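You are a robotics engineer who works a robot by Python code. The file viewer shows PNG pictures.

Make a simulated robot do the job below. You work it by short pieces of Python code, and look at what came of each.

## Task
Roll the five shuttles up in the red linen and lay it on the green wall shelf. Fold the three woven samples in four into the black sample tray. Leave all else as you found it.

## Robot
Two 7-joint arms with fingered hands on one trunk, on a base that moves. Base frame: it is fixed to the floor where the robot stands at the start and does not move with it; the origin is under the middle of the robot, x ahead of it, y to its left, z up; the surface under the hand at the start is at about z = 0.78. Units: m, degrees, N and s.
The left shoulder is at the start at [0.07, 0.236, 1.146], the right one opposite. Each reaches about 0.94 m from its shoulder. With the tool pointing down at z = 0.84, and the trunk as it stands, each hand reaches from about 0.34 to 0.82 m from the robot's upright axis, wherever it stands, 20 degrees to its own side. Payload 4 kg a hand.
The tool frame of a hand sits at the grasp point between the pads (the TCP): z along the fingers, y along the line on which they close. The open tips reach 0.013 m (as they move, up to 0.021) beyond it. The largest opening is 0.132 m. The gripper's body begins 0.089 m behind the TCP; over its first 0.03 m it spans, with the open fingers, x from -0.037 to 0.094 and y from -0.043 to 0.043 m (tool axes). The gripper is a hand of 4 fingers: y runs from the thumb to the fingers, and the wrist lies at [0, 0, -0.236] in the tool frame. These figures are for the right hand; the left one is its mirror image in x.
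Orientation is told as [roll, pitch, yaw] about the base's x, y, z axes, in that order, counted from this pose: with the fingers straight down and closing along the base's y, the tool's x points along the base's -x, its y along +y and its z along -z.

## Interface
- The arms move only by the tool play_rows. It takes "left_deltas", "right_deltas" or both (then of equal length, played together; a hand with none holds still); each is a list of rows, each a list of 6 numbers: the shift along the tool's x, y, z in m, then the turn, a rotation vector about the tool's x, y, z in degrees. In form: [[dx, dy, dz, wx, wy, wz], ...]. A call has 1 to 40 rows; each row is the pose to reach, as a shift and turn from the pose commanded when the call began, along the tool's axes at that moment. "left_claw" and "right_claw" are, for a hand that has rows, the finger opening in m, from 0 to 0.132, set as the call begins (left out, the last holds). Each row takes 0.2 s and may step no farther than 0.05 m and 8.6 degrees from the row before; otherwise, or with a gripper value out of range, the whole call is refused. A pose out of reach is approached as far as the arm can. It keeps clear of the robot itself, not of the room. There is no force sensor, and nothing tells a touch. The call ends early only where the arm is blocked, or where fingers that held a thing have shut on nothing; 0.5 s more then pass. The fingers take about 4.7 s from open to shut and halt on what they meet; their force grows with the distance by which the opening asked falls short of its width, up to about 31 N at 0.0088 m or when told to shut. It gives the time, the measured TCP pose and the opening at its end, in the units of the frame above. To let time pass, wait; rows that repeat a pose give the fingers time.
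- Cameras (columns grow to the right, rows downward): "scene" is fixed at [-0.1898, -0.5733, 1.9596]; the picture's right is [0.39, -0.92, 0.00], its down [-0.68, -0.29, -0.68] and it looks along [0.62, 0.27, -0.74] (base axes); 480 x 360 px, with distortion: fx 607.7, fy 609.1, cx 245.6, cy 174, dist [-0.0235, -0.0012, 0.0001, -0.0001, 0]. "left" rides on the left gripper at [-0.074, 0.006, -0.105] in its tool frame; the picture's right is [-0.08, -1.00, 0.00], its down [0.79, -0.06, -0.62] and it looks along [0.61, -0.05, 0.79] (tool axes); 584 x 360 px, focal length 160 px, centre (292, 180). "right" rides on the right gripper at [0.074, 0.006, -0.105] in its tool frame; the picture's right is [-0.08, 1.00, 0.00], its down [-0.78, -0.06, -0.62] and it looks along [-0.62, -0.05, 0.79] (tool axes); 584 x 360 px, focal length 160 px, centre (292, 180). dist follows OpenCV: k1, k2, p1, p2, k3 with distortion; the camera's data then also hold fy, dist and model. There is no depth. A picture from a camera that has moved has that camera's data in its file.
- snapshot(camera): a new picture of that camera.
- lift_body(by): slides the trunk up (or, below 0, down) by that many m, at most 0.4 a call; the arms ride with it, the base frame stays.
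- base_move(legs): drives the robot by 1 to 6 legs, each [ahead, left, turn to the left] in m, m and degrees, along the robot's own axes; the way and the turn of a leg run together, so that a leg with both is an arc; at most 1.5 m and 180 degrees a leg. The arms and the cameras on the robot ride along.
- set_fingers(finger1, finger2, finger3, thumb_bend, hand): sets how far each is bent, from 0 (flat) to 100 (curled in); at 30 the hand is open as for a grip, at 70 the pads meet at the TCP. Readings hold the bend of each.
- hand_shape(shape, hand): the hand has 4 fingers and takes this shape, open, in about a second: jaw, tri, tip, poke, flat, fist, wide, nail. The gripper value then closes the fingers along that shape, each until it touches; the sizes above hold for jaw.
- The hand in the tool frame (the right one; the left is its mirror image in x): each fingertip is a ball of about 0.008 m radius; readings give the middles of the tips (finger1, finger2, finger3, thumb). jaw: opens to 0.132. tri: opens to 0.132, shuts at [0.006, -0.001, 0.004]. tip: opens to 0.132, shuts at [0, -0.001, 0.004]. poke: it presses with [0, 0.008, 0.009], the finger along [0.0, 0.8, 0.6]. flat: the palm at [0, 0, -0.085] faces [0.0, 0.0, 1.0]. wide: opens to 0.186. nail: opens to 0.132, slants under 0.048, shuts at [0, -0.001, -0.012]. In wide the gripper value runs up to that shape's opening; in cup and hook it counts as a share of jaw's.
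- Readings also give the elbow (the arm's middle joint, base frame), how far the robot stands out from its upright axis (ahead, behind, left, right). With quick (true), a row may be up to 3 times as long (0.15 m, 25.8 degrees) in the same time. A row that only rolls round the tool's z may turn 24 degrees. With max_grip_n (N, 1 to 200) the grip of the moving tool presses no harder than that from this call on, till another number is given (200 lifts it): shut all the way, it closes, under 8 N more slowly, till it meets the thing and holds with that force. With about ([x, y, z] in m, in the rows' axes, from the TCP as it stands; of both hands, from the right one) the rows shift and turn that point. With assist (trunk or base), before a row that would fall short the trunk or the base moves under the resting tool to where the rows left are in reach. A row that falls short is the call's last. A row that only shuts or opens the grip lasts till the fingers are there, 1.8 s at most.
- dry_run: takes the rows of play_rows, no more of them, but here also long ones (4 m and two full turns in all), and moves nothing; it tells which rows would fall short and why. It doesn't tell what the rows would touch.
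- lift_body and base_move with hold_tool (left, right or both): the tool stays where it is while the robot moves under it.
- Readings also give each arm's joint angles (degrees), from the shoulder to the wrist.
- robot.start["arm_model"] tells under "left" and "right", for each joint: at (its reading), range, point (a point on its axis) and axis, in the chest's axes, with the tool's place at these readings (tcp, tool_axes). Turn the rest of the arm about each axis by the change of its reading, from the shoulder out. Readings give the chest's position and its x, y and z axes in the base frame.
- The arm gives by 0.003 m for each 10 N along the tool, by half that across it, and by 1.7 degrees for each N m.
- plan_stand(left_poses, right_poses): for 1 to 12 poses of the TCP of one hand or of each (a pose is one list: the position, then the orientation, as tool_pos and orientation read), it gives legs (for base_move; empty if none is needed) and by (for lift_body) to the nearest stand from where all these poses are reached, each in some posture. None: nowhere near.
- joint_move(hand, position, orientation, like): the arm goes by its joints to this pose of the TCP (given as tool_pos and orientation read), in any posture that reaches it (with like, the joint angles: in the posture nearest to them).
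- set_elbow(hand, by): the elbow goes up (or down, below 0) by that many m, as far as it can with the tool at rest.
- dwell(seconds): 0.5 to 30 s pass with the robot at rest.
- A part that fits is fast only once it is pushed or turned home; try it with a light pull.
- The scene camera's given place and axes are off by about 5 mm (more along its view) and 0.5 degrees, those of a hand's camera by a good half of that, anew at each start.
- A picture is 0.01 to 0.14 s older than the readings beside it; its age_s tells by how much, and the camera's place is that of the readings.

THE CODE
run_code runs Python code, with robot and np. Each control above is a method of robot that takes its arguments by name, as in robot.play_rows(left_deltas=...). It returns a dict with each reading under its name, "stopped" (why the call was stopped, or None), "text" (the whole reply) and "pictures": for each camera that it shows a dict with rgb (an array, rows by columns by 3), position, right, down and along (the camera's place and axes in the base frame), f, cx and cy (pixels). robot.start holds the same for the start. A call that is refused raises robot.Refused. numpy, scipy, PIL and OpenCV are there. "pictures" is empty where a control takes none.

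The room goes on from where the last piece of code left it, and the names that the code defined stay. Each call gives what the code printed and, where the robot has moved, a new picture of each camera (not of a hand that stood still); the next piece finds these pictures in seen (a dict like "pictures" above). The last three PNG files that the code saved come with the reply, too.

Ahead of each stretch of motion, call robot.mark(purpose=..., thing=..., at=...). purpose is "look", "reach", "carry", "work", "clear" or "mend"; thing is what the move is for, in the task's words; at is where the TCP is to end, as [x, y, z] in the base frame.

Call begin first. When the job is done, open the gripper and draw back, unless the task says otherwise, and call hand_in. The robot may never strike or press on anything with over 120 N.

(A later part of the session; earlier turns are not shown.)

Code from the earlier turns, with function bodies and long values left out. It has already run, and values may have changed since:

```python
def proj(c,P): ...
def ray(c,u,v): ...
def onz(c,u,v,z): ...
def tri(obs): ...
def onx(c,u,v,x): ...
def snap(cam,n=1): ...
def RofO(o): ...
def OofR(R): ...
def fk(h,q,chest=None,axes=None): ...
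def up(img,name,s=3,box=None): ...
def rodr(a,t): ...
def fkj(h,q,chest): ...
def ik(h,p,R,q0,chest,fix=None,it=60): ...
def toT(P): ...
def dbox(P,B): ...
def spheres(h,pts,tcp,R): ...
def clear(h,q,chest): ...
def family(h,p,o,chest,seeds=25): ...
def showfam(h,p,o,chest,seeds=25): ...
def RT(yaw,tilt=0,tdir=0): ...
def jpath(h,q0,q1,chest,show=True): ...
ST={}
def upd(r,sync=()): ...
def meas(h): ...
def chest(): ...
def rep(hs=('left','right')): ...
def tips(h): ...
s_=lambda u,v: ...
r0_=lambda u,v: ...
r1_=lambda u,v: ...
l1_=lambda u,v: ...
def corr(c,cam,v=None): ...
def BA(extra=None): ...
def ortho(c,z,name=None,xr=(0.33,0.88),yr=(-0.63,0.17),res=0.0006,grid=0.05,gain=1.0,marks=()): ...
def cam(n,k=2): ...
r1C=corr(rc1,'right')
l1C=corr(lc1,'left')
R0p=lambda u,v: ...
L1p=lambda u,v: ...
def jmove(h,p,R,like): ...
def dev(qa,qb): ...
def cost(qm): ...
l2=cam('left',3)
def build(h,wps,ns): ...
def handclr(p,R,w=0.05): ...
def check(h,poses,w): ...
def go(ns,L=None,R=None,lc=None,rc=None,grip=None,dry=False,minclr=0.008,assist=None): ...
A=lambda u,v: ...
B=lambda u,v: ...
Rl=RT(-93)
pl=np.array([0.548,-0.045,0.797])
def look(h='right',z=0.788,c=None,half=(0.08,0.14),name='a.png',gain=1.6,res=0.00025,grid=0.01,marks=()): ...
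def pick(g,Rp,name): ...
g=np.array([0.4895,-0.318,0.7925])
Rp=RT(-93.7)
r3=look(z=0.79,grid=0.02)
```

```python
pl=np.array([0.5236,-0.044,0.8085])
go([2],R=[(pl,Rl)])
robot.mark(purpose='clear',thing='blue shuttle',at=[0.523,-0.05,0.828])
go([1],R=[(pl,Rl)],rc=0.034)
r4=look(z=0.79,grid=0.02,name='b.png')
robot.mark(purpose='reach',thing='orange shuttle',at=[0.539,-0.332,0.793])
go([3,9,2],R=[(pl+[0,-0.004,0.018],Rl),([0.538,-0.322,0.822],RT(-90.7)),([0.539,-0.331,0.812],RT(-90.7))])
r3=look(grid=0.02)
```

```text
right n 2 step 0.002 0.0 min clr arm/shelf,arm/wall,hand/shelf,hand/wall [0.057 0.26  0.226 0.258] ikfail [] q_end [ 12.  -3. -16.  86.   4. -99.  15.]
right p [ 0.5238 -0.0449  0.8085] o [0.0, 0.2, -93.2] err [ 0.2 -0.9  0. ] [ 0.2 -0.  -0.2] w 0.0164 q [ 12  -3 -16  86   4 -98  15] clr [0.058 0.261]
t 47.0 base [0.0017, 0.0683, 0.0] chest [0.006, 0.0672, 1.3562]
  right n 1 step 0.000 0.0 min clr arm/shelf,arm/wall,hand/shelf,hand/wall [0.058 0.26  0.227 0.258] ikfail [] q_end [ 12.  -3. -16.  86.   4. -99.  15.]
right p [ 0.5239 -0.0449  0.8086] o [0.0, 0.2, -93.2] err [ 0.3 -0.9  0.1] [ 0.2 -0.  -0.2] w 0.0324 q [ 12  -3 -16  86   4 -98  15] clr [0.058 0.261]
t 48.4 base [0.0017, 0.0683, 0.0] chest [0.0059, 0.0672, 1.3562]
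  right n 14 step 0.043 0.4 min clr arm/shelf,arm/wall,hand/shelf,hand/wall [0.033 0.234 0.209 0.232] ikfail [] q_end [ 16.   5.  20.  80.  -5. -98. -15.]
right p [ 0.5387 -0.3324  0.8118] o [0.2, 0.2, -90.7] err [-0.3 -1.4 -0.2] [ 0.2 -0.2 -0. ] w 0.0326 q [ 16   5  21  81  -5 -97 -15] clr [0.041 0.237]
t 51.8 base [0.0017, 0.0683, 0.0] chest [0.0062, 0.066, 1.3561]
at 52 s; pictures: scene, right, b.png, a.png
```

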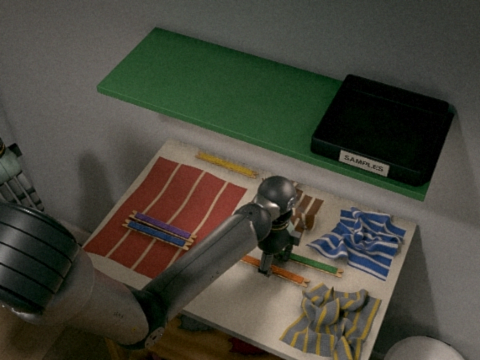

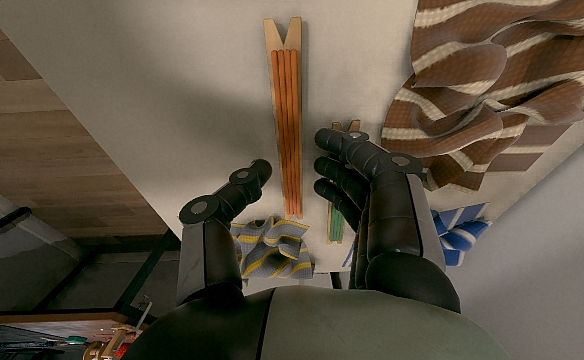

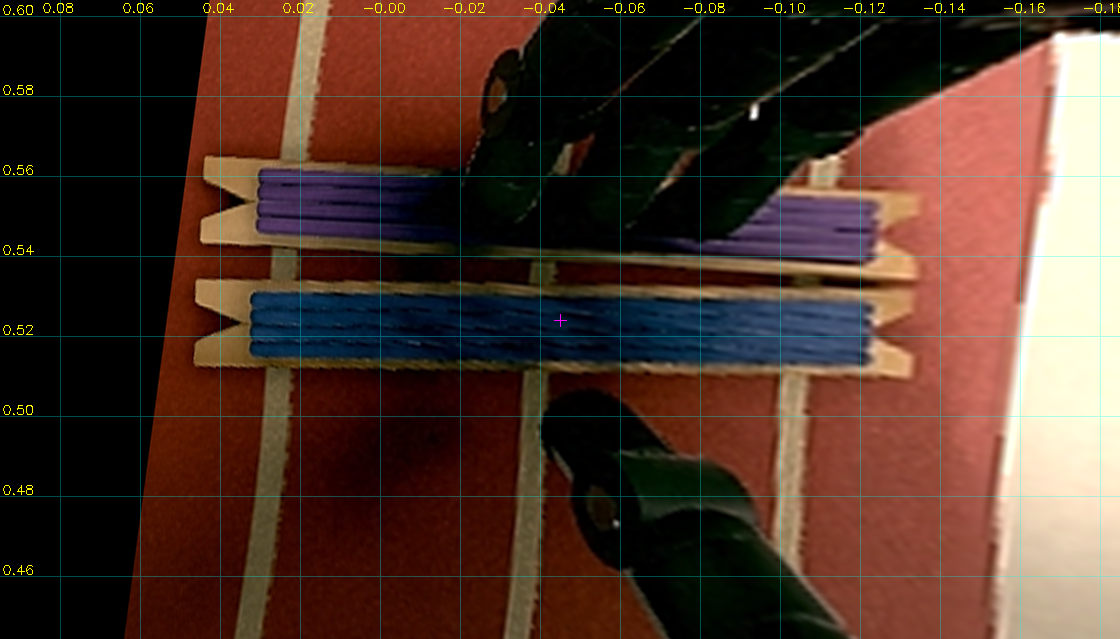

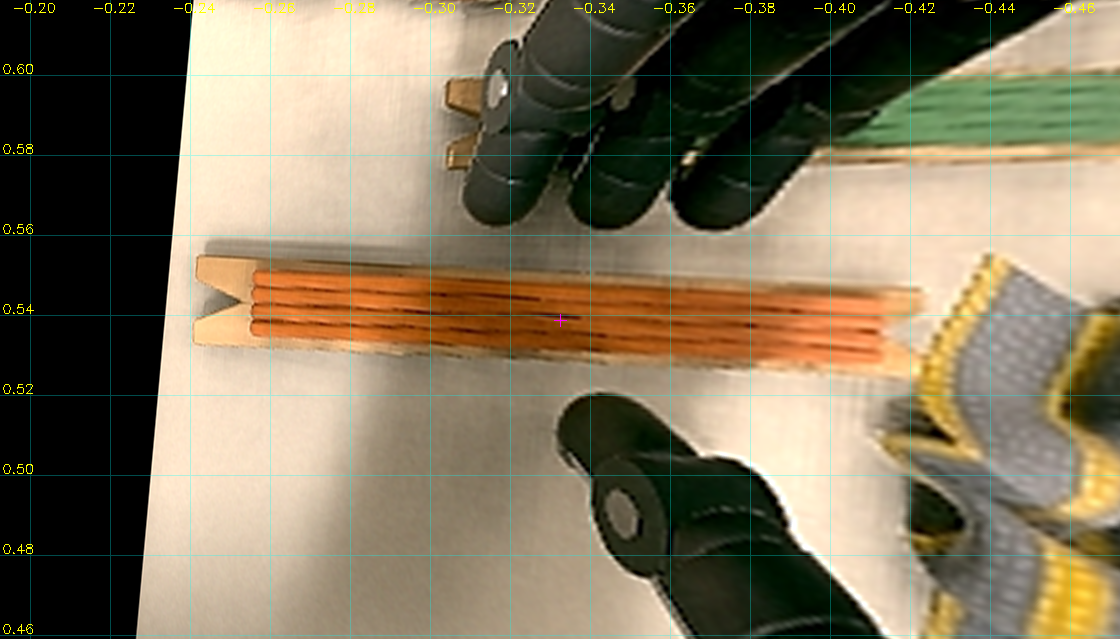

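```python
g=np.array([0.5395,-0.3305,0.793]); Rp=RT(-92.6)
pick(g,Rp,'orange shuttle')
robot.mark(purpose='carry',thing='orange shuttle',at=[0.547,-0.044,0.8095])
Rl=RT(-92.3)
go([3,9,3],R=[(g+[0.0,0.003,0.03],Rp),([0.545,-0.05,0.825],Rl),([0.5475,-0.044,0.814],Rl)])
r3=look(z=0.80,grid=0.02); print(ST['right_fingertips'])
```

```text
right n 4 step 0.007 0.7 min clr arm/shelf,arm/wall,hand/shelf,hand/wall [0.044 0.234 0.226 0.232] ikfail [] q_end [ 16.   6.  20.  78.  -4. -95. -13.]
right p [ 0.539  -0.3323  0.7948] o [-0.1, 0.2, -92.8] err [-0.5 -1.8  1.8] [ 0.2  0.1 -0.2] w 0.0334 q [ 16   6  20  78  -4 -95 -14] clr [0.054 0.236]
t 53.0 base [0.0016, 0.0683, 0.0] chest [0.0054, 0.0662, 1.3563]
  right n 1 step 0.000 0.0 min clr arm/shelf,arm/wall,hand/shelf,hand/wall [0.058 0.234 0.242 0.232] ikfail [] q_end [ 16.   6.  20.  77.  -4. -95. -14.]
right p [ 0.5389 -0.3318  0.7946] o [-0.1, 0.2, -92.8] err [-0.6 -1.3  1.6] [ 0.2  0.1 -0.2] w 0.0176 q [ 16   5  20  78  -4 -95 -14] clr [0.056 0.237]
t 54.7 base [0.0017, 0.0683, 0.0] chest [0.0055, 0.0664, 1.3562]
[[0.0232, 0.0131, 0.004], [0.0005, 0.0143, 0.0051], [-0.0233, 0.014, 0.005], [0.0003, -0.0197, 0.003]]
  right n 15 step 0.045 0.0 min clr arm/shelf,arm/wall,hand/shelf,hand/wall [0.031 0.234 0.21  0.232] ikfail [] q_end [ 16.  -4. -15.  82.   4. -98.  14.]
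right p [ 0.5471 -0.0443  0.8139] o [0.0, -0.1, -92.4] err [-0.4 -0.3 -0.1] [-0.1  0.  -0.1] w 0.0166 q [ 16  -4 -15  82   5 -98  14] clr [0.039 0.237]
t 58.0 base [0.0017, 0.0683, 0.0] chest [0.0064, 0.0672, 1.3563]
[[0.0232, 0.0131, 0.004], [0.0005, 0.0143, 0.0051], [-0.0233, 0.014, 0.005], [0.0003, -0.0197, 0.003]]
at 58 s; pictures: scene, right, a.png
```

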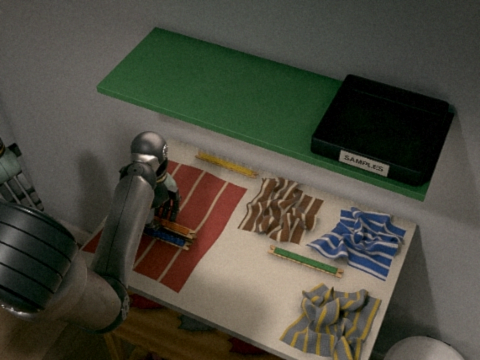

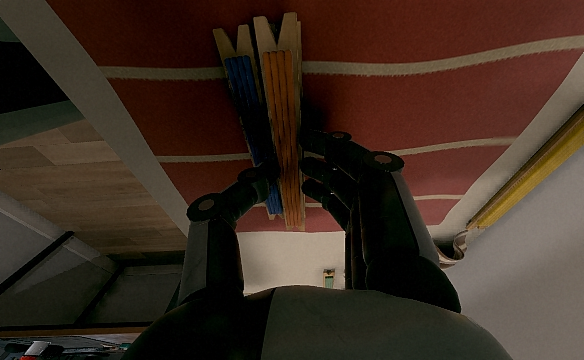

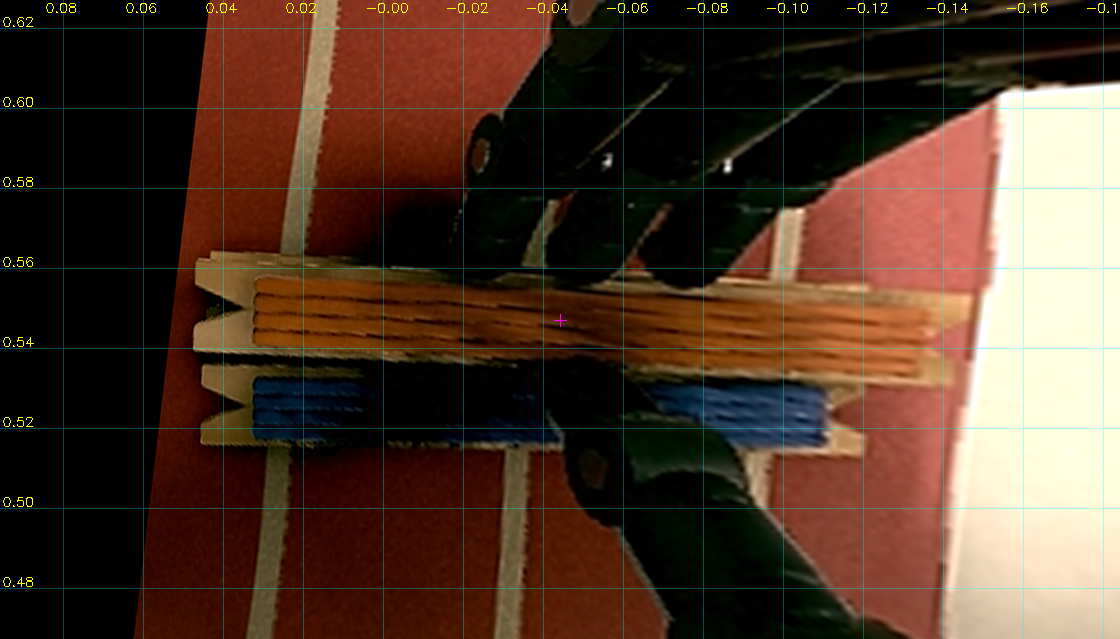

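```python
pl=np.array([0.5485,-0.0445,0.8092])
go([3],R=[(pl,Rl)])
robot.mark(purpose='clear',thing='orange shuttle',at=[0.547,-0.05,0.83])
go([1],R=[(pl,Rl)],rc=0.033)
r4=look(z=0.80,grid=0.02,name='b.png')
robot.mark(purpose='reach',thing='green shuttle',at=[0.589,-0.394,0.793])
go([3,6,4,2],R=[(pl+[-0.002,-0.004,0.02],Rl),([0.555,-0.25,0.824],RT(-90)),([0.585,-0.386,0.816],RT(-88.8)),([0.588,-0.392,0.810],RT(-88.8))])
r3=look(grid=0.02)
```

```text
right n 3 step 0.002 0.0 min clr arm/shelf,arm/wall,hand/shelf,hand/wall [0.041 0.235 0.222 0.234] ikfail [] q_end [ 16.  -4. -15.  81.   4. -97.  13.]
right p [ 0.5489 -0.0451  0.81  ] o [0.0, -0.1, -92.4] err [ 0.4 -0.6  0.8] [-0.1  0.  -0.1] w 0.0166 q [ 16  -4 -15  81   5 -97  14] clr [0.041 0.236]
t 58.8 base [0.0017, 0.0683, 0.0] chest [0.0064, 0.0671, 1.3563]
  right n 1 step 0.000 0.0 min clr arm/shelf,arm/wall,hand/shelf,hand/wall [0.044 0.235 0.226 0.234] ikfail [] q_end [ 16.  -4. -15.  81.   4. -97.  13.]
right p [ 0.5486 -0.0453  0.8099] o [0.0, -0.1, -92.4] err [ 0.1 -0.8  0.7] [-0.1  0.  -0.1] w 0.0326 q [ 16  -4 -15  81   5 -97  14] clr [0.041 0.236]
t 60.2 base [0.0017, 0.0683, 0.0] chest [0.0063, 0.0671, 1.3563]
  right n 15 step 0.044 0.5 min clr arm/shelf,arm/wall,hand/shelf,hand/wall [0.024 0.183 0.206 0.18 ] ikfail [] q_end [ 28.  12.  22.  61.  -7. -91. -19.]
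right p [ 0.5874 -0.3931  0.8093] o [-0.1, 0.2, -88.7] err [-0.6 -1.1 -0.7] [0.2 0.1 0.1] w 0.0323 q [ 28  12  22  62  -8 -91 -19] clr [0.029 0.186]
t 63.9 base [0.0017, 0.0683, 0.0] chest [0.0066, 0.066, 1.3563]
at 64 s; pictures: scene, right, b.png, a.png
```

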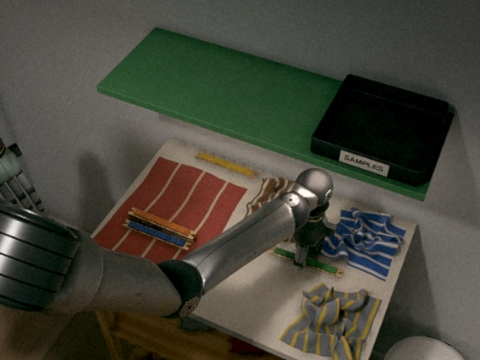

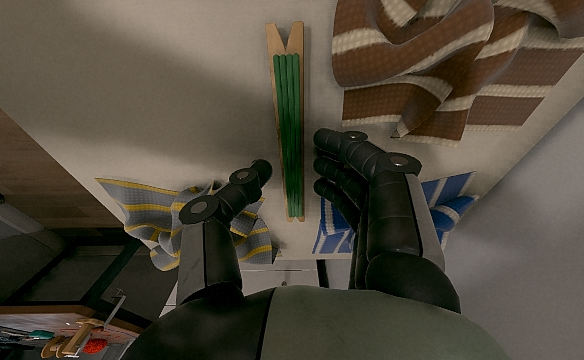

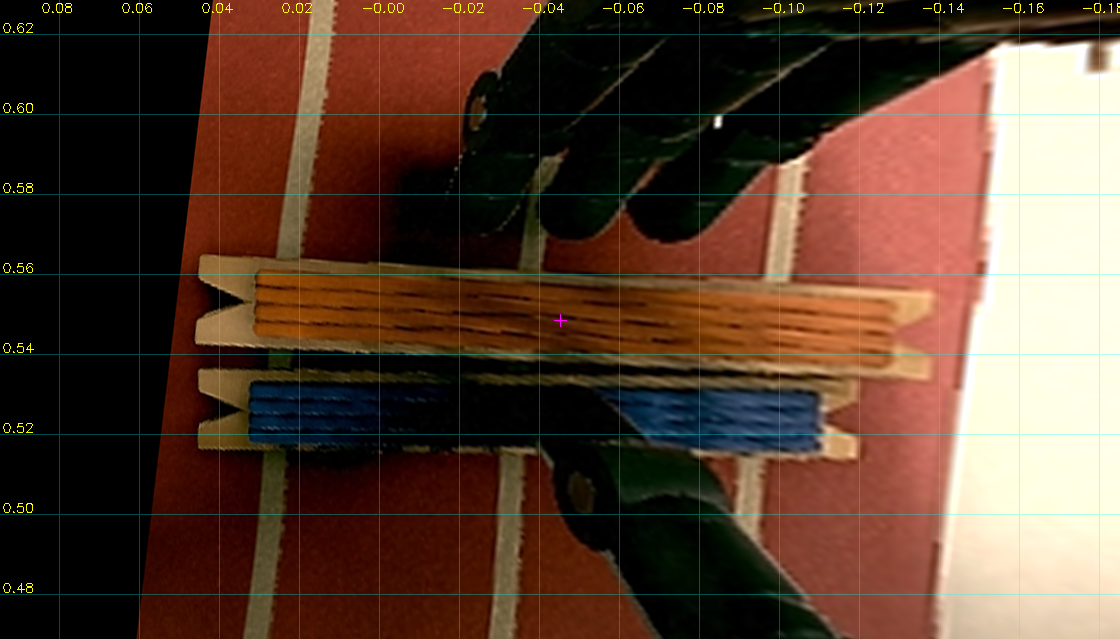

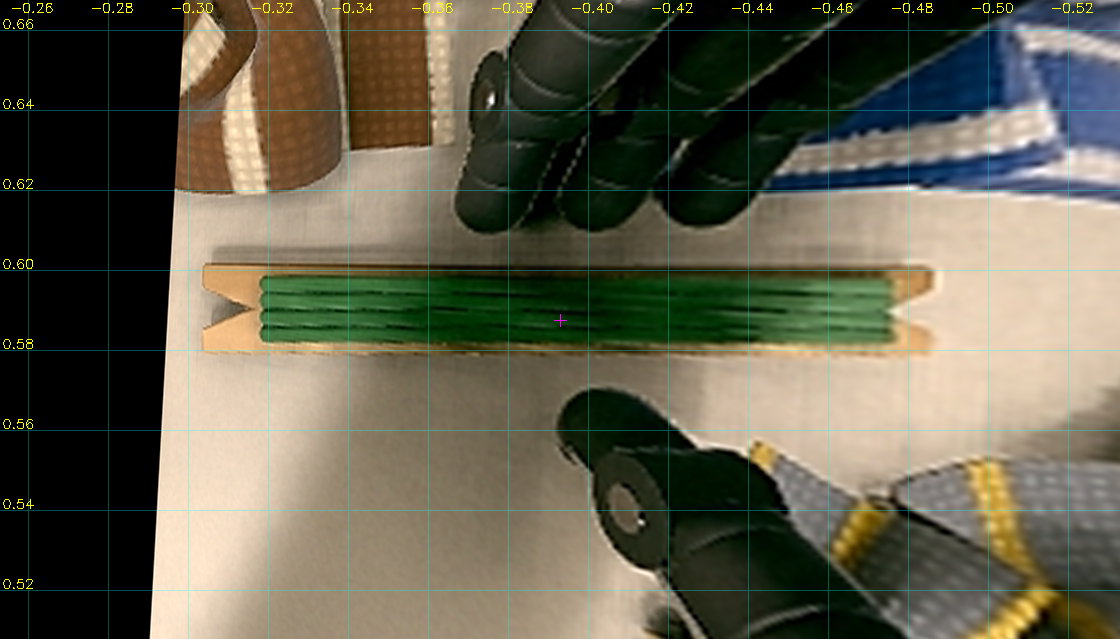

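```python
g=np.array([0.5895,-0.393,0.7932]); Rp=RT(-90.2)
pick(g,Rp,'green shuttle')
robot.mark(purpose='carry',thing='green shuttle',at=[0.523,-0.044,0.821])
Rl=RT(-91.6)
go([3,4,7,3],R=[(g+[-0.012,0.006,0.022],Rp),([0.535,-0.28,0.836],Rl),([0.523,-0.052,0.836],Rl),([0.5232,-0.044,0.8215],Rl)])
r3=look(z=0.81,grid=0.02); print(ST['right_fingertips'])
```

```text
right n 4 step 0.006 0.5 min clr arm/shelf,arm/wall,hand/shelf,hand/wall [0.036 0.181 0.228 0.179] ikfail [] q_end [ 28.  12.  22.  58.  -7. -89. -18.]
right p [ 0.5893 -0.3941  0.795 ] o [0.1, 0.1, -90.4] err [-0.2 -1.1  1.8] [ 0.1 -0.1 -0.2] w 0.0324 q [ 28  12  22  58  -7 -88 -18] clr [0.044 0.185]
t 65.0 base [0.0017, 0.0683, 0.0] chest [0.0057, 0.0664, 1.3564]
  right n 1 step 0.000 0.0 min clr arm/shelf,arm/wall,hand/shelf,hand/wall [0.05  0.181 0.242 0.179] ikfail [] q_end [ 28.  12.  21.  57.  -7. -88. -18.]
right p [ 0.5891 -0.3945  0.7949] o [0.1, 0.1, -90.4] err [-0.4 -1.5  1.7] [ 0.1 -0.1 -0.2] w 0.0177 q [ 28  12  22  58  -6 -88 -18] clr [0.044 0.185]
t 66.5 base [0.0017, 0.0683, 0.0] chest [0.0057, 0.0661, 1.3563]
[[0.0223, 0.0148, 0.0055], [-0.0004, 0.0154, 0.0044], [-0.0225, 0.0153, 0.0056], [-0.0004, -0.02, 0.0041]]
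  right n 17 step 0.042 0.5 min clr arm/shelf,arm/wall,hand/shelf,hand/wall [0.019 0.183 0.199 0.181] ikfail [] q_end [  12.   -3.  -15.   88.    2. -101.   15.]
right p [ 0.5233 -0.0451  0.8216] o [0.2, 0.1, -91.5] err [ 0.1 -1.1  0.1] [ 0.1 -0.2  0.1] w 0.0166 q [  12   -3  -16   88    3 -100   15] clr [0.049 0.262]
t 71.1 base [0.0017, 0.0683, 0.0] chest [0.0061, 0.0671, 1.3561]
[[0.0228, 0.0144, 0.0047], [-0.0003, 0.0143, 0.0051], [-0.0225, 0.0153, 0.0056], [-0.0002, -0.0191, 0.0029]]
at 71 s; pictures: scene, right, a.png
```

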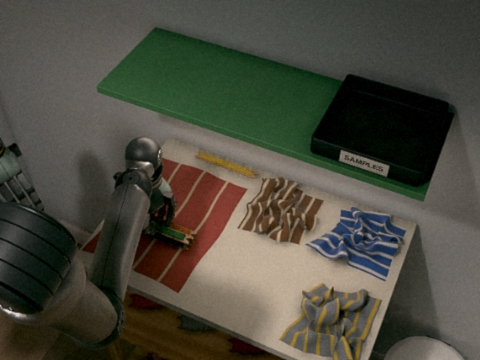

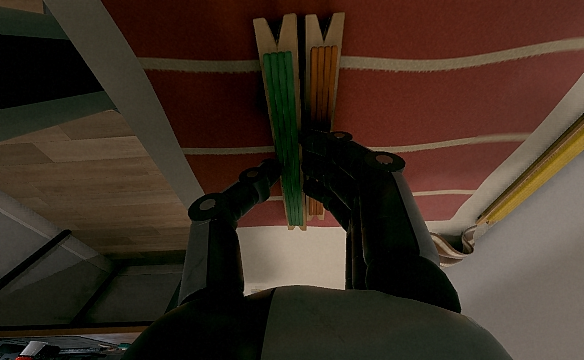

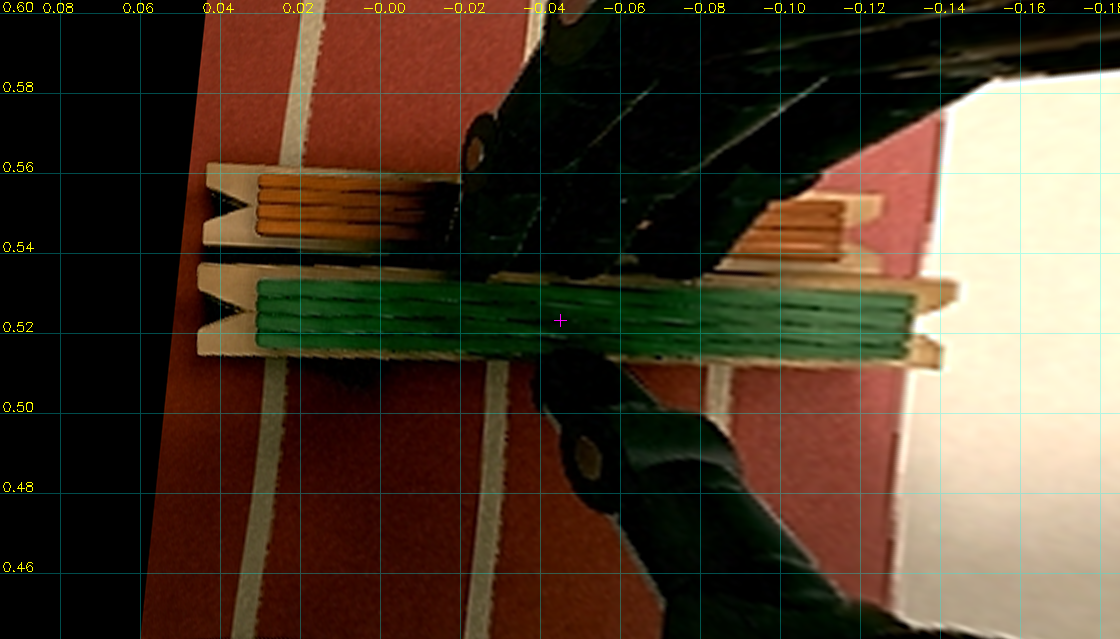

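```python
pl=np.array([0.5236,-0.044,0.8208])
robot.mark(purpose='clear',thing='green shuttle',at=[0.523,-0.045,0.84])
go([1],R=[(pl,Rl)],rc=0.030)
r4=look(z=0.80,grid=0.02,name='b.png')
up(r4['rgb']*2,'c.png',7,(420,90,584,290))
# knuckles in the tool frame
p,R=meas('right')
ct=dict(r4); ct['position']=R.T@(r4['position']-p)
for k in('right','down','along'): ct[k]=R.T@r4[k]
for nm,(u,v),x in [('open DIP',(1240/3,408/3),.032),('open PIP',(1298/3,500/3),.033),('open tDIP',(575/3,540/3),.009),('open tPIP',(562/3,637/3),.011),
   ('35 DIP',(140+865/4,541/4),.032),('35 PIP',(140+1046/4,645/4),.033),('35 tDIP',(140+403/4,703/4),.009),('35 tPIP',(140+228/4,834/4),.011),
   ('17 DIP',(140+795/4,540/4),.032),('17 PIP',(140+973/4,635/4),.033),('17 tDIP',(140+447/4,696/4),.009),('17 tPIP',(140+266/4,819/4),.011),('17 PIP outer',(140+1058/4,655/4),.033),('17 DIP outer',(140+849/4,548/4),.032),('17 tPIP outer',(140+188/4,850/4),.011)]:
    print(nm,onx(ct,u,v,x).round(4))
```

```text
right n 1 step 0.001 0.0 min clr arm/shelf,arm/wall,hand/shelf,hand/wall [0.049 0.26  0.215 0.259] ikfail [] q_end [  12.   -3.  -16.   88.    3. -101.   15.]
right p [ 0.5235 -0.0455  0.8206] o [0.2, 0.1, -91.5] err [-0.1 -1.5 -0.2] [ 0.1 -0.2  0.1] w 0.0288 q [  12   -3  -16   88    3 -100   15] clr [0.05  0.262]
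t 72.4 base [0.0017, 0.0683, 0.0] chest [0.0061, 0.0671, 1.3561]
open DIP [ 0.032   0.075  -0.0182]
open PIP [ 0.033   0.0635 -0.0507]
open tDIP [ 0.009  -0.0701 -0.0149]
open tPIP [ 0.011  -0.0548 -0.0479]
35 DIP [ 0.032   0.0447 -0.0112]
35 PIP [ 0.033   0.0538 -0.045 ]
35 tDIP [ 0.009  -0.0342 -0.0137]
35 tPIP [ 0.011  -0.0506 -0.0455]
17 DIP [ 0.032   0.0345 -0.0087]
17 PIP [ 0.033   0.0472 -0.0419]
17 tDIP [ 0.009  -0.0264 -0.0124]
17 tPIP [ 0.011  -0.0462 -0.043 ]
17 PIP outer [ 0.033   0.054  -0.0472]
17 DIP outer [ 0.032   0.0416 -0.0133]
17 tPIP outer [ 0.011 -0.055 -0.048]
at 72 s; pictures: scene, right, b.png, c.png
```

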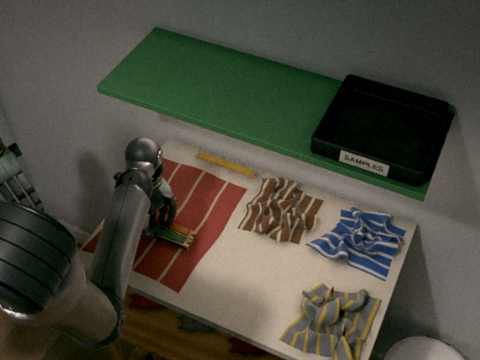

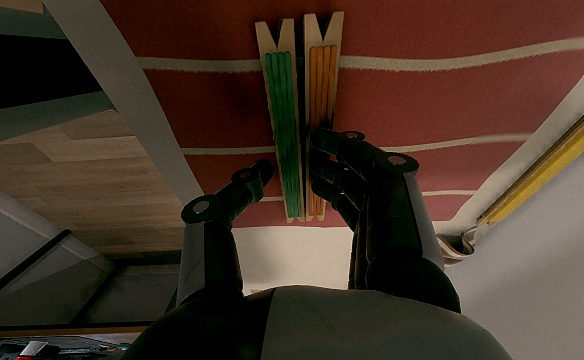

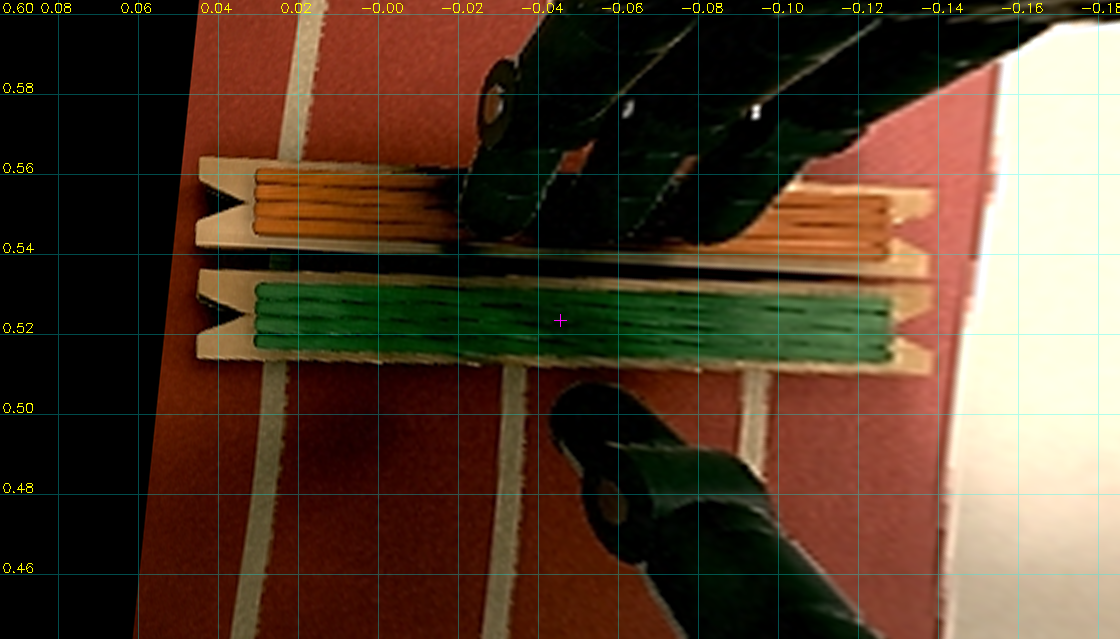

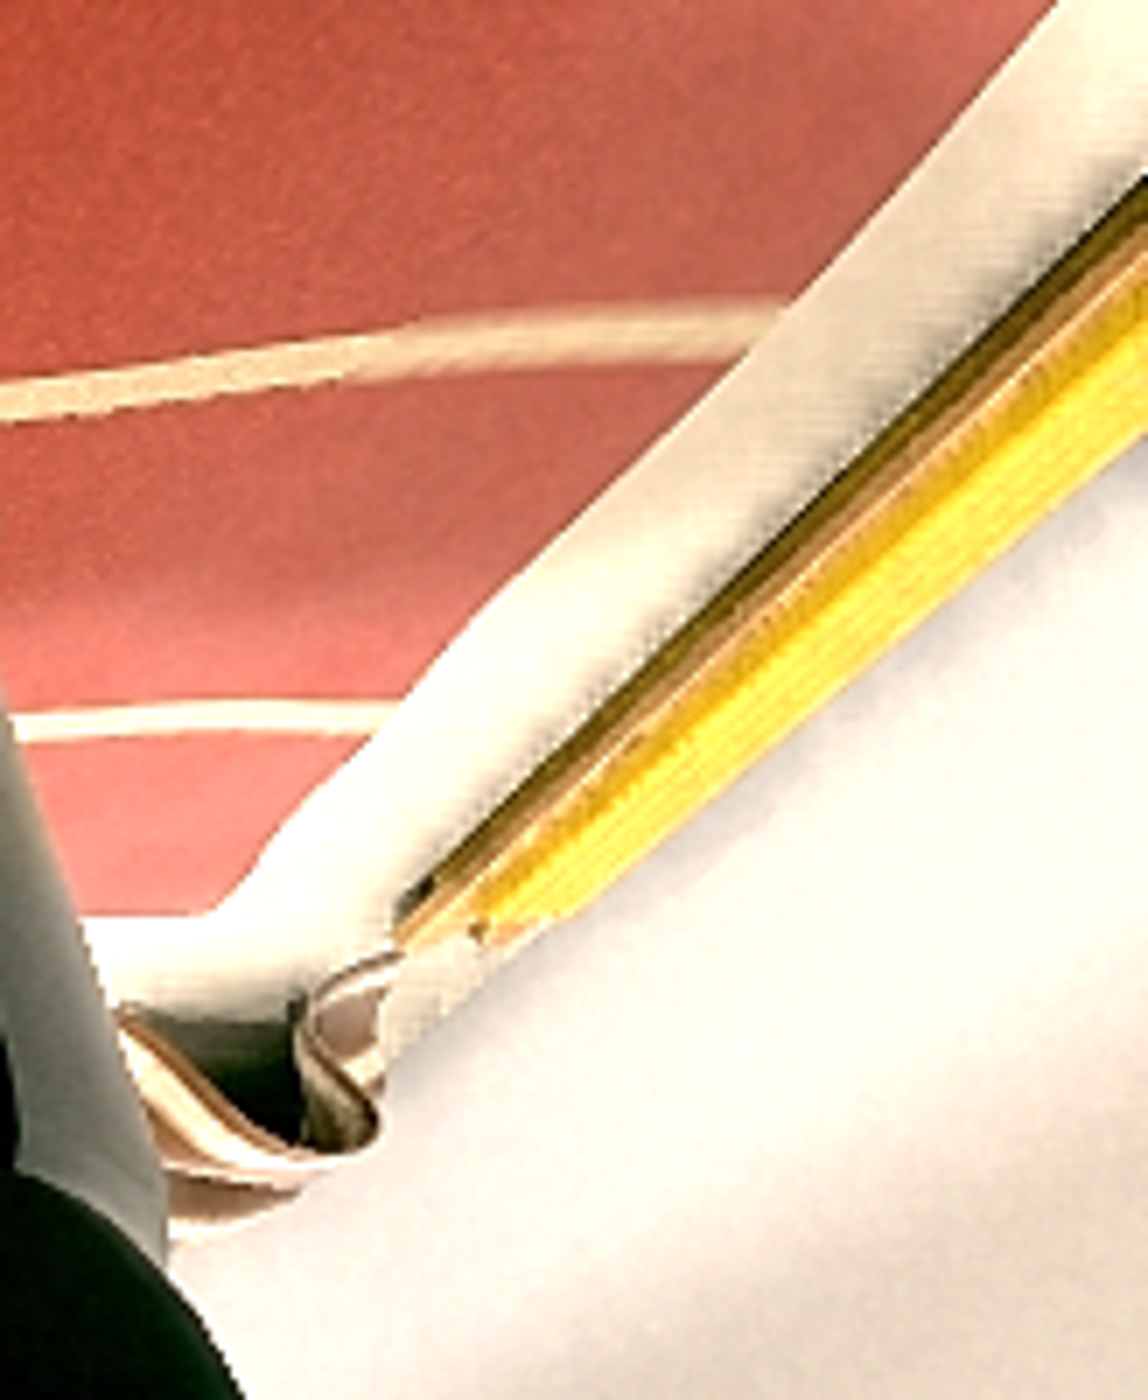

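```python
for bxx in (0.0,0.04,0.07):
  for lift in (0.04,0.08,0.12,0.16):
    ch=np.array([0.006+bxx,0.067,1.146+lift]); s='bx %.2f lift %.2f'%(bxx,lift)
    for p,R in [([0.752,-0.098,0.795],RT(-92)),([0.735,-0.098,0.82],RT(-92)),([0.536,-0.045,0.822],RT(-92)),([0.536,-0.045,0.835],RT(-92,8)),([0.43,-0.13,0.795],RT(-45,0))]:
        q,ok=ik('right',np.array(p),R,[20,0,-10,80,0,-100,10],ch); s+=' | %d q2 %.0f q4 %.0f q6 %.0f c %.3f'%(ok,q[1],q[3],q[5],clear('right',q,ch)[0])
    print(s)
```

```text
bx 0.00 lift 0.04 | 1 q2 -5 q4 28 q6 -91 c 0.043 | 1 q2 -5 q4 44 q6 -100 c 0.024 | 0 q2 -10 q4 102 q6 -114 c 0.080 | 0 q2 -2 q4 110 q6 -114 c 0.083 | 0 q2 -6 q4 126 q6 -114 c 0.191
bx 0.00 lift 0.08 | 0 q2 -5 q4 10 q6 -79 c 0.006 | 1 q2 -5 q4 38 q6 -95 c 0.024 | 0 q2 -7 q4 100 q6 -114 c 0.064 | 0 q2 -2 q4 106 q6 -114 c 0.060 | 0 q2 -5 q4 121 q6 -114 c 0.163
bx 0.00 lift 0.12 | 0 q2 -5 q4 20 q6 -80 c 0.012 | 1 q2 -5 q4 30 q6 -87 c 0.010 | 1 q2 -4 q4 95 q6 -113 c 0.040 | 1 q2 -1 q4 103 q6 -109 c 0.057 | 1 q2 -7 q4 115 q6 -114 c 0.137
bx 0.00 lift 0.16 | 0 q2 -5 q4 20 q6 -77 c 0.001 | 0 q2 -5 q4 10 q6 -74 c -0.025 | 1 q2 -4 q4 91 q6 -107 c 0.040 | 1 q2 -1 q4 99 q6 -103 c 0.057 | 1 q2 -6 q4 110 q6 -107 c 0.137
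bx 0.04 lift 0.04 | 1 q2 -5 q4 52 q6 -102 c 0.049 | 1 q2 -5 q4 61 q6 -108 c 0.024 | 0 q2 -2 q4 112 q6 -114 c 0.097 | 0 q2 0 q4 118 q6 -114 c 0.092 | 0 q2 -5 q4 133 q6 -114 c 0.194
bx 0.04 lift 0.08 | 1 q2 -5 q4 47 q6 -96 c 0.049 | 1 q2 -5 q4 58 q6 -103 c 0.024 | 0 q2 -2 q4 108 q6 -114 c 0.071 | 0 q2 3 q4 114 q6 -114 c 0.070 | 0 q2 -6 q4 127 q6 -114 c 0.163
bx 0.04 lift 0.12 | 1 q2 -5 q4 40 q6 -90 c 0.039 | 1 q2 -4 q4 53 q6 -97 c 0.024 | 0 q2 -3 q4 103 q6 -114 c 0.044 | 1 q2 1 q4 110 q6 -111 c 0.057 | 1 q2 -7 q4 122 q6 -114 c 0.137
bx 0.04 lift 0.16 | 1 q2 -5 q4 29 q6 -81 c 0.012 | 1 q2 -5 q4 46 q6 -91 c 0.020 | 1 q2 -2 q4 99 q6 -109 c 0.040 | 1 q2 1 q4 106 q6 -104 c 0.057 | 1 q2 -6 q4 117 q6 -107 c 0.137
bx 0.07 lift 0.04 | 1 q2 -4 q4 64 q6 -107 c 0.049 | 1 q2 -4 q4 71 q6 -113 c 0.024 | 0 q2 -0 q4 119 q6 -114 c 0.103 | 0 q2 3 q4 124 q6 -114 c 0.100 | 0 q2 -4 q4 137 q6 -114 c 0.191
bx 0.07 lift 0.08 | 1 q2 -4 q4 60 q6 -102 c 0.049 | 1 q2 -4 q4 68 q6 -108 c 0.024 | 0 q2 -1 q4 114 q6 -114 c 0.077 | 0 q2 6 q4 120 q6 -114 c 0.075 | 0 q2 -5 q4 132 q6 -114 c 0.161
bx 0.07 lift 0.12 | 1 q2 -4 q4 54 q6 -96 c 0.049 | 1 q2 -4 q4 64 q6 -102 c 0.024 | 0 q2 1 q4 109 q6 -114 c 0.052 | 1 q2 2 q4 116 q6 -112 c 0.057 | 1 q2 -7 q4 126 q6 -113 c 0.137
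bx 0.07 lift 0.16 | 1 q2 -4 q4 47 q6 -89 c 0.037 | 1 q2 -4 q4 58 q6 -96 c 0.024 | 1 q2 -1 q4 105 q6 -110 c 0.040 | 1 q2 3 q4 112 q6 -105 c 0.057 | 1 q2 -6 q4 121 q6 -106 c 0.137
at 72 s; pictures: none, as the robot has not moved
```

```python
up(l1C['rgb']*2.2,'a.png',8,(240,90,345,185)); up(l2['rgb']*2,'b.png',5,(100,0,320,140))
for z in (0.05,0.15,0.25,0.35): print(z,[onz(l1C,u,v,z).round(3) for u,v in [(279,112),(303,112),(259,138),(323,136)]])
for z in (0.0,0.1,0.2): print('leg foot',z,onz(r1C,265+100/5,85+62/5,z).round(3),onz(r1C,265+560/5,85+47/5,z).round(3))
```

```text
0.05 [array([0.025, 0.117, 0.05 ]), array([ 0.042, -0.076,  0.05 ]), array([-0.212,  0.288,  0.05 ]), array([-0.145, -0.279,  0.05 ])]
0.15 [array([0.053, 0.112, 0.15 ]), array([ 0.068, -0.067,  0.15 ]), array([-0.167,  0.27 ,  0.15 ]), array([-0.105, -0.255,  0.15 ])]
0.25 [array([0.08 , 0.106, 0.25 ]), array([ 0.094, -0.059,  0.25 ]), array([-0.122,  0.252,  0.25 ]), array([-0.065, -0.231,  0.25 ])]
0.35 [array([0.108, 0.101, 0.35 ]), array([ 0.12, -0.05,  0.35]), array([-0.077,  0.234,  0.35 ]), array([-0.025, -0.208,  0.35 ])]
leg foot 0.0 [ 0.373 -0.586  0.   ] [0.402 0.076 0.   ]
leg foot 0.1 [ 0.354 -0.581  0.1  ] [0.381 0.03  0.1  ]
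leg foot 0.2 [ 0.336 -0.576  0.2  ] [ 0.36  -0.017  0.2  ]
at 72 s; pictures: a.png, b.png
```

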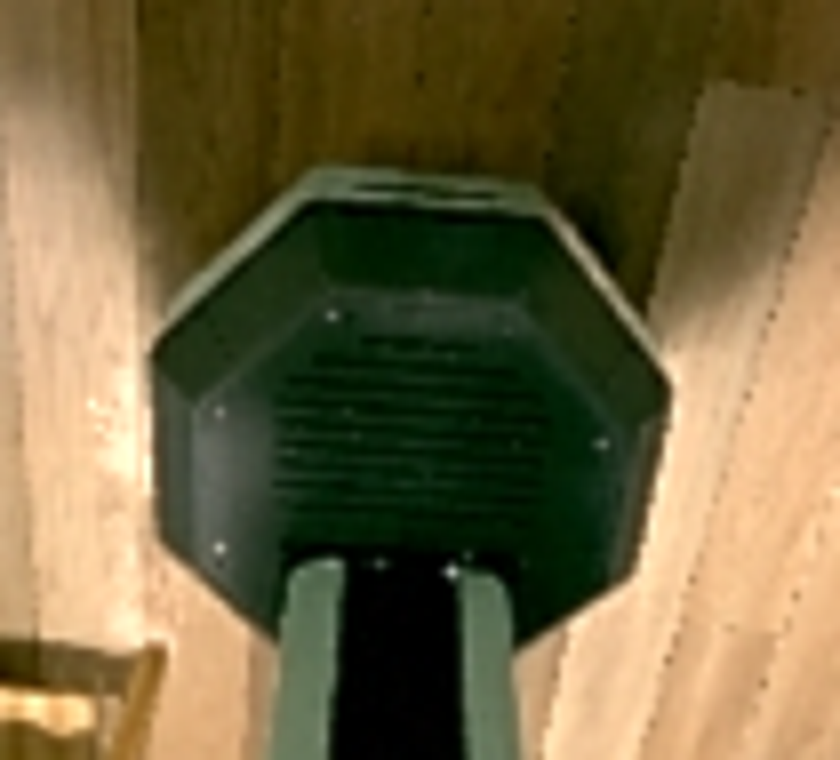

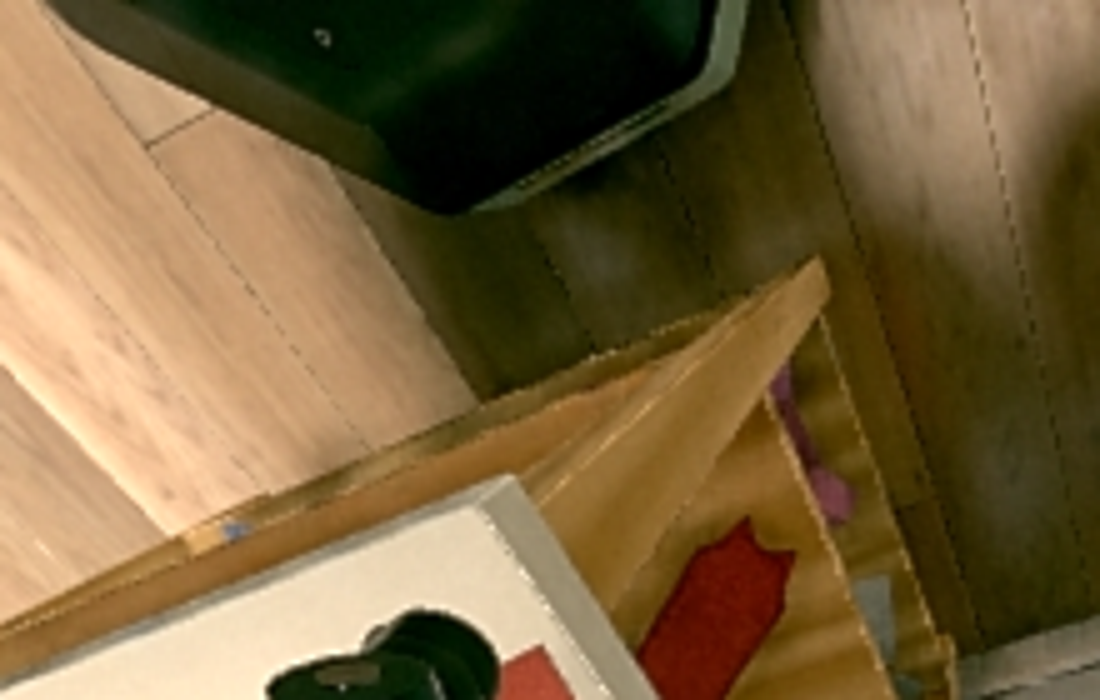

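```python
robot.mark(purpose='reach',thing='yellow shuttle',at=[0.735,-0.098,0.803])
go([2],R=[([0.526,-0.047,0.829],RT(-91.8))])
upd(robot.base_move(legs=[[0.07,0,0]]),('left','right')); rep(['right'])
upd(robot.lift_body(by=-0.05,hold_tool='right'),('left','right')); rep()
Ry=RT(-92.2)
go([9,5],R=[([0.70,-0.094,0.823],Ry),([0.722,-0.097,0.812],Ry)],rc=0.132)
r3=look(z=0.788,c=[0.76,-0.10],half=(0.1,0.16),grid=0.02,gain=1.3); print(ST['right_fingertips']); up(r3['rgb']*1.4,'b.png',5,(300,0,520,260))
```

```text
right n 2 step 0.005 0.1 min clr arm/shelf,arm/wall,hand/shelf,hand/wall [0.042 0.257 0.207 0.256] ikfail [] q_end [  13.   -3.  -15.   89.    3. -102.   15.]
right p [ 0.5255 -0.0475  0.8294] o [0.2, 0.1, -92.0] err [-0.5 -0.5  0.4] [ 0.1 -0.2 -0.2] w 0.029 q [  12   -3  -15   89    3 -102   15] clr [0.042 0.259]
t 73.2 base [0.0017, 0.0683, 0.0] chest [0.0061, 0.067, 1.3561]
right p [ 0.5961 -0.0486  0.8291] o [0.2, 0.1, -92.1] err [0. 0. 0.] [0. 0. 0.] w 0.029 q [  12   -3  -15   89    3 -102   15] clr [0.011 0.189]
t 74.8 base [0.072, 0.0674, 0.5] chest [0.0766, 0.067, 1.3562]
left p [0.5099 0.2814 0.8261] o [-2.2, 4.4, 155.0] err [0. 0. 0.] [0. 0. 0.] w 0.1319 q [  -5    0   -3  117   -2 -107 -110] clr [0.172 0.294]
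right p [ 0.5954 -0.0485  0.8296] o [0.2, 0.1, -92.1] err [0. 0. 0.] [0. 0. 0.] w 0.029 q [  14   -3  -15   95    3 -109   15] clr [0.011 0.19 ]
t 76.3 base [0.0718, 0.0675, 0.5] chest [0.0753, 0.0671, 1.3058]
  right n 14 step 0.017 0.0 min clr arm/shelf,arm/wall,hand/shelf,hand/wall [0.014 0.06  0.205 0.018] ikfail [] q_end [ 34.  -4.  -6.  62.   1. -97.   8.]
right p [ 0.7227 -0.0966  0.8109] o [0.1, 0.2, -92.2] err [ 0.7  0.4 -1.1] [ 0.2 -0.1 -0. ] w 0.1317 q [ 34  -4  -6  63   1 -97   8] clr [0.029 0.061]
t 79.4 base [0.0718, 0.0675, 0.5] chest [0.076, 0.0672, 1.3057]
[[0.023, 0.0737, 0.0049], [0.0005, 0.0744, 0.005], [-0.0237, 0.0743, 0.0049], [-0.0001, -0.0759, 0.004]]
at 79 s; pictures: scene, right, left, a.png, b.png
```

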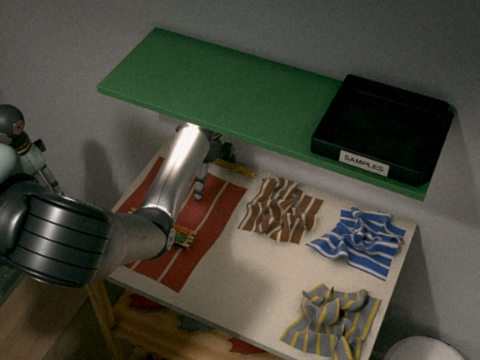

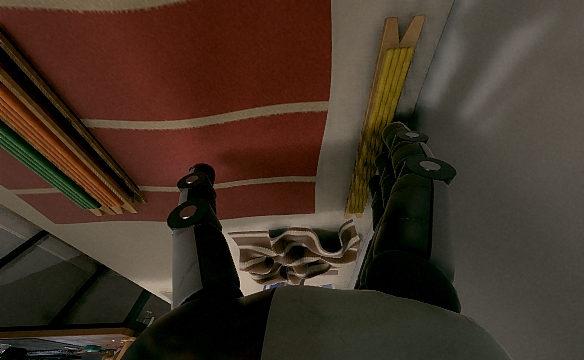

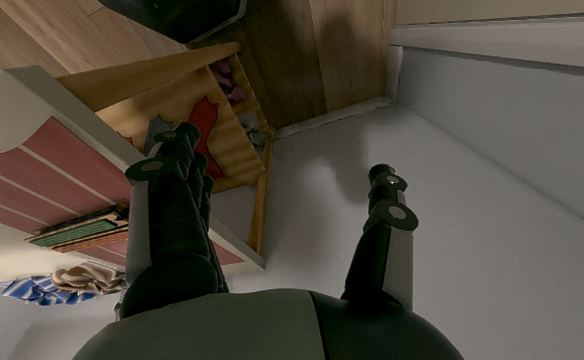

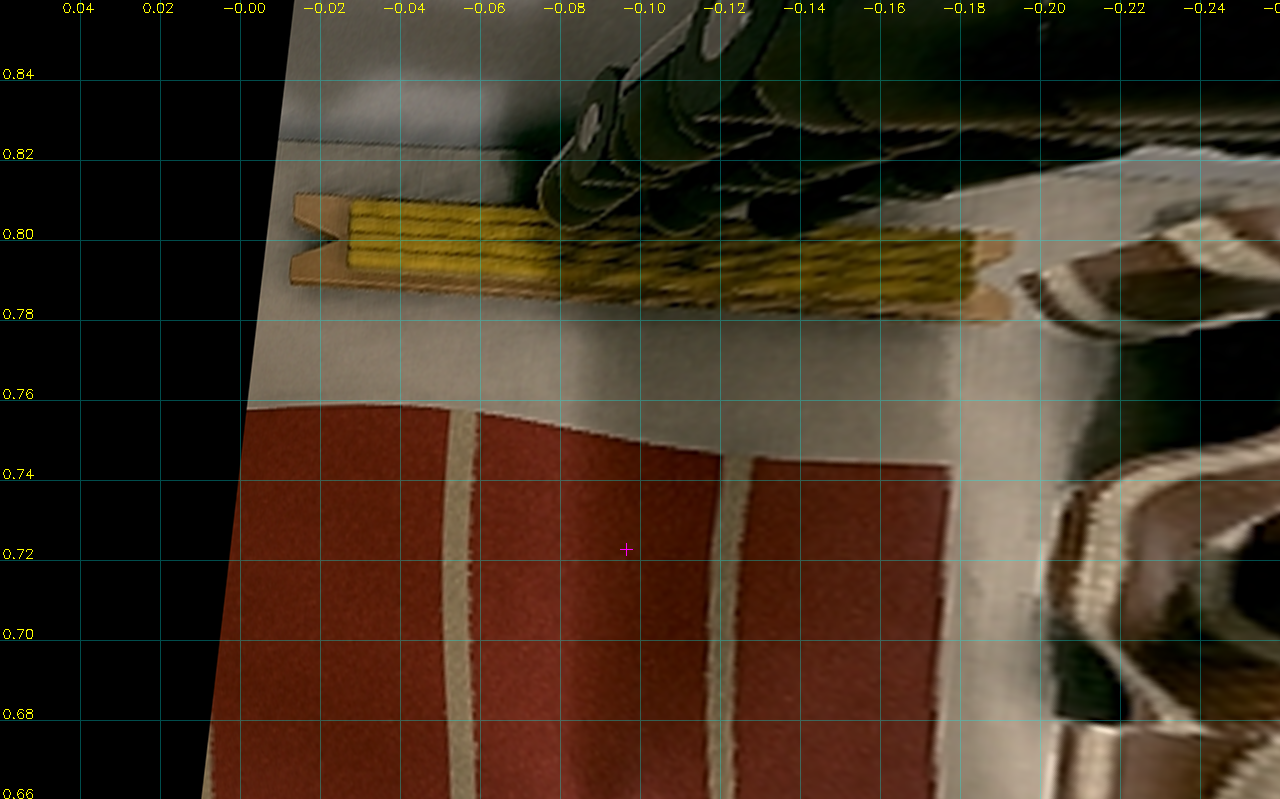

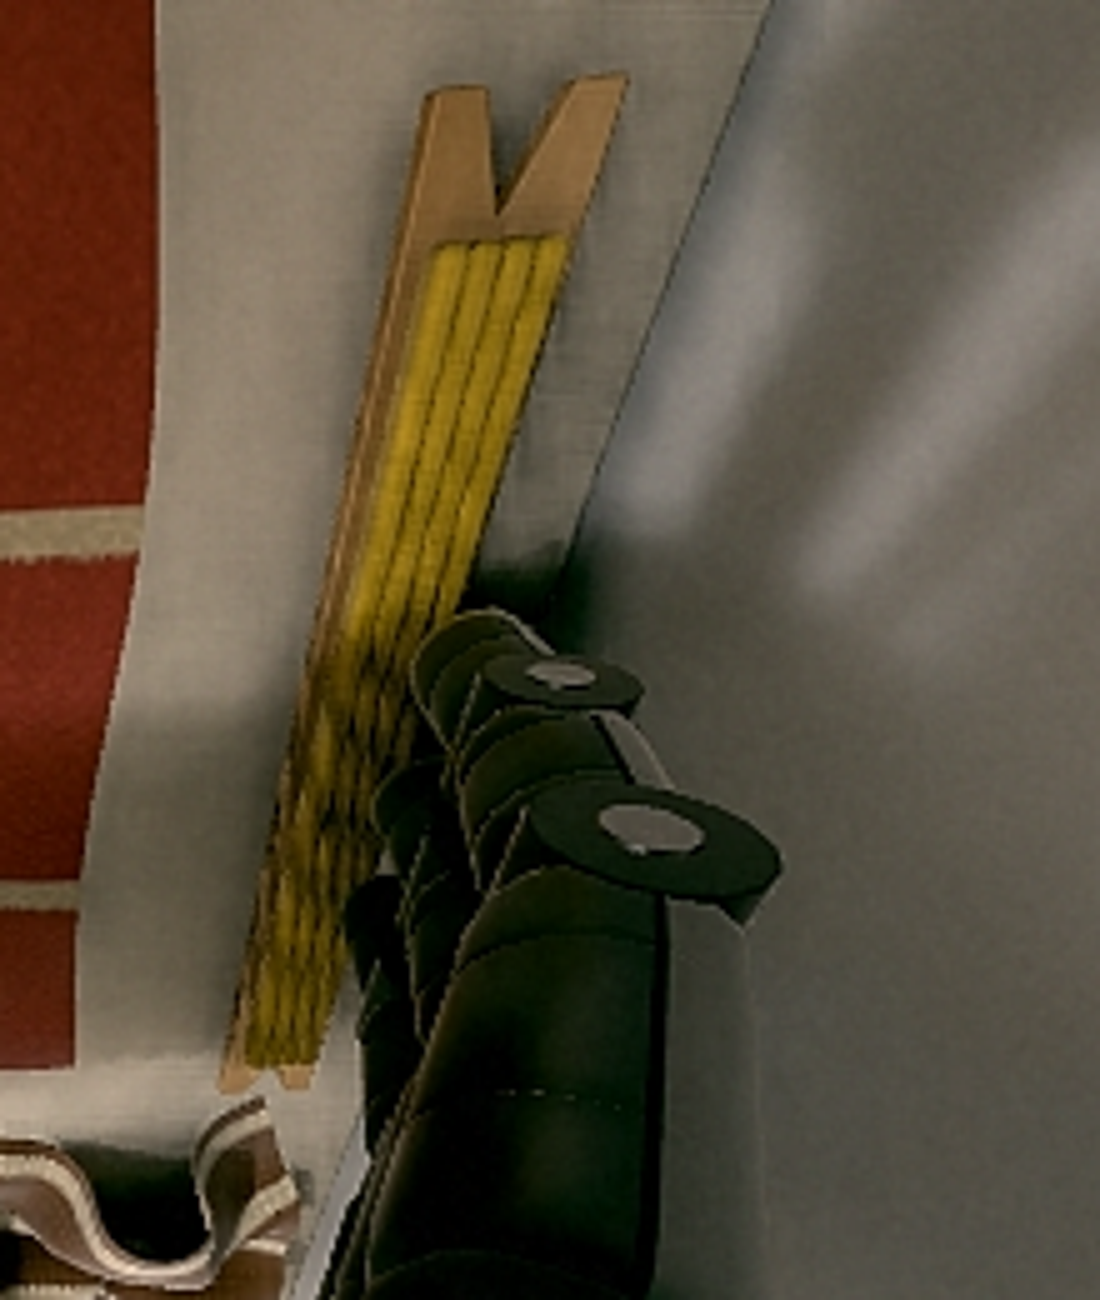

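```python
Ry=RT(-92.9); g=np.array([0.7368,-0.100,0.799])
go([3,3],R=[([0.7362,-0.0995,0.810],Ry),(g,Ry)])
r3=cam('right'); up(r3['rgb']*1.4,'b.png',5,(300,0,520,260))
robot.mark(purpose='work',thing='yellow shuttle',at=[0.737,-0.10,0.799])
go([1],R=[(g,Ry)],rc=0.060,grip=10)
print(ST['right_fingertips'])
r3=look(z=0.788,c=[0.76,-0.10],half=(0.1,0.16),grid=0.02,gain=1.3)
```

```text
right n 6 step 0.007 0.3 min clr arm/shelf,arm/wall,hand/shelf,hand/wall [0.032 0.045 0.223 0.003] ikfail [] q_end [ 37.  -4.  -5.  56.   1. -93.   8.]
right p [ 0.7366 -0.0996  0.7982] o [0.1, 0.2, -92.7] err [-0.2  0.4 -0.8] [ 0.2 -0.1  0.2] w 0.1319 q [ 37  -4  -5  56   1 -93   8] clr [0.042 0.047]
t 81.1 base [0.0717, 0.0675, 0.5] chest [0.0756, 0.0672, 1.3057]
  right n 1 step 0.000 0.0 min clr arm/shelf,arm/wall,hand/shelf,hand/wall [0.045 0.045 0.236 0.003] ikfail [] q_end [ 37.  -4.  -5.  56.   1. -93.   8.]
right p [ 0.7374 -0.0999  0.7982] o [0.1, 0.2, -92.7] err [ 0.6  0.1 -0.8] [ 0.2 -0.1  0.2] w 0.0601 q [ 37  -4  -5  56   1 -93   8] clr [0.041 0.046]
t 83.5 base [0.0717, 0.0675, 0.5] chest [0.076, 0.0672, 1.3057]
[[0.023, 0.0383, 0.0051], [0.0002, 0.0384, 0.0052], [-0.0229, 0.0367, 0.0053], [-0.0004, -0.0401, 0.0031]]
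at 84 s; pictures: scene, right, b.png, a.png
```

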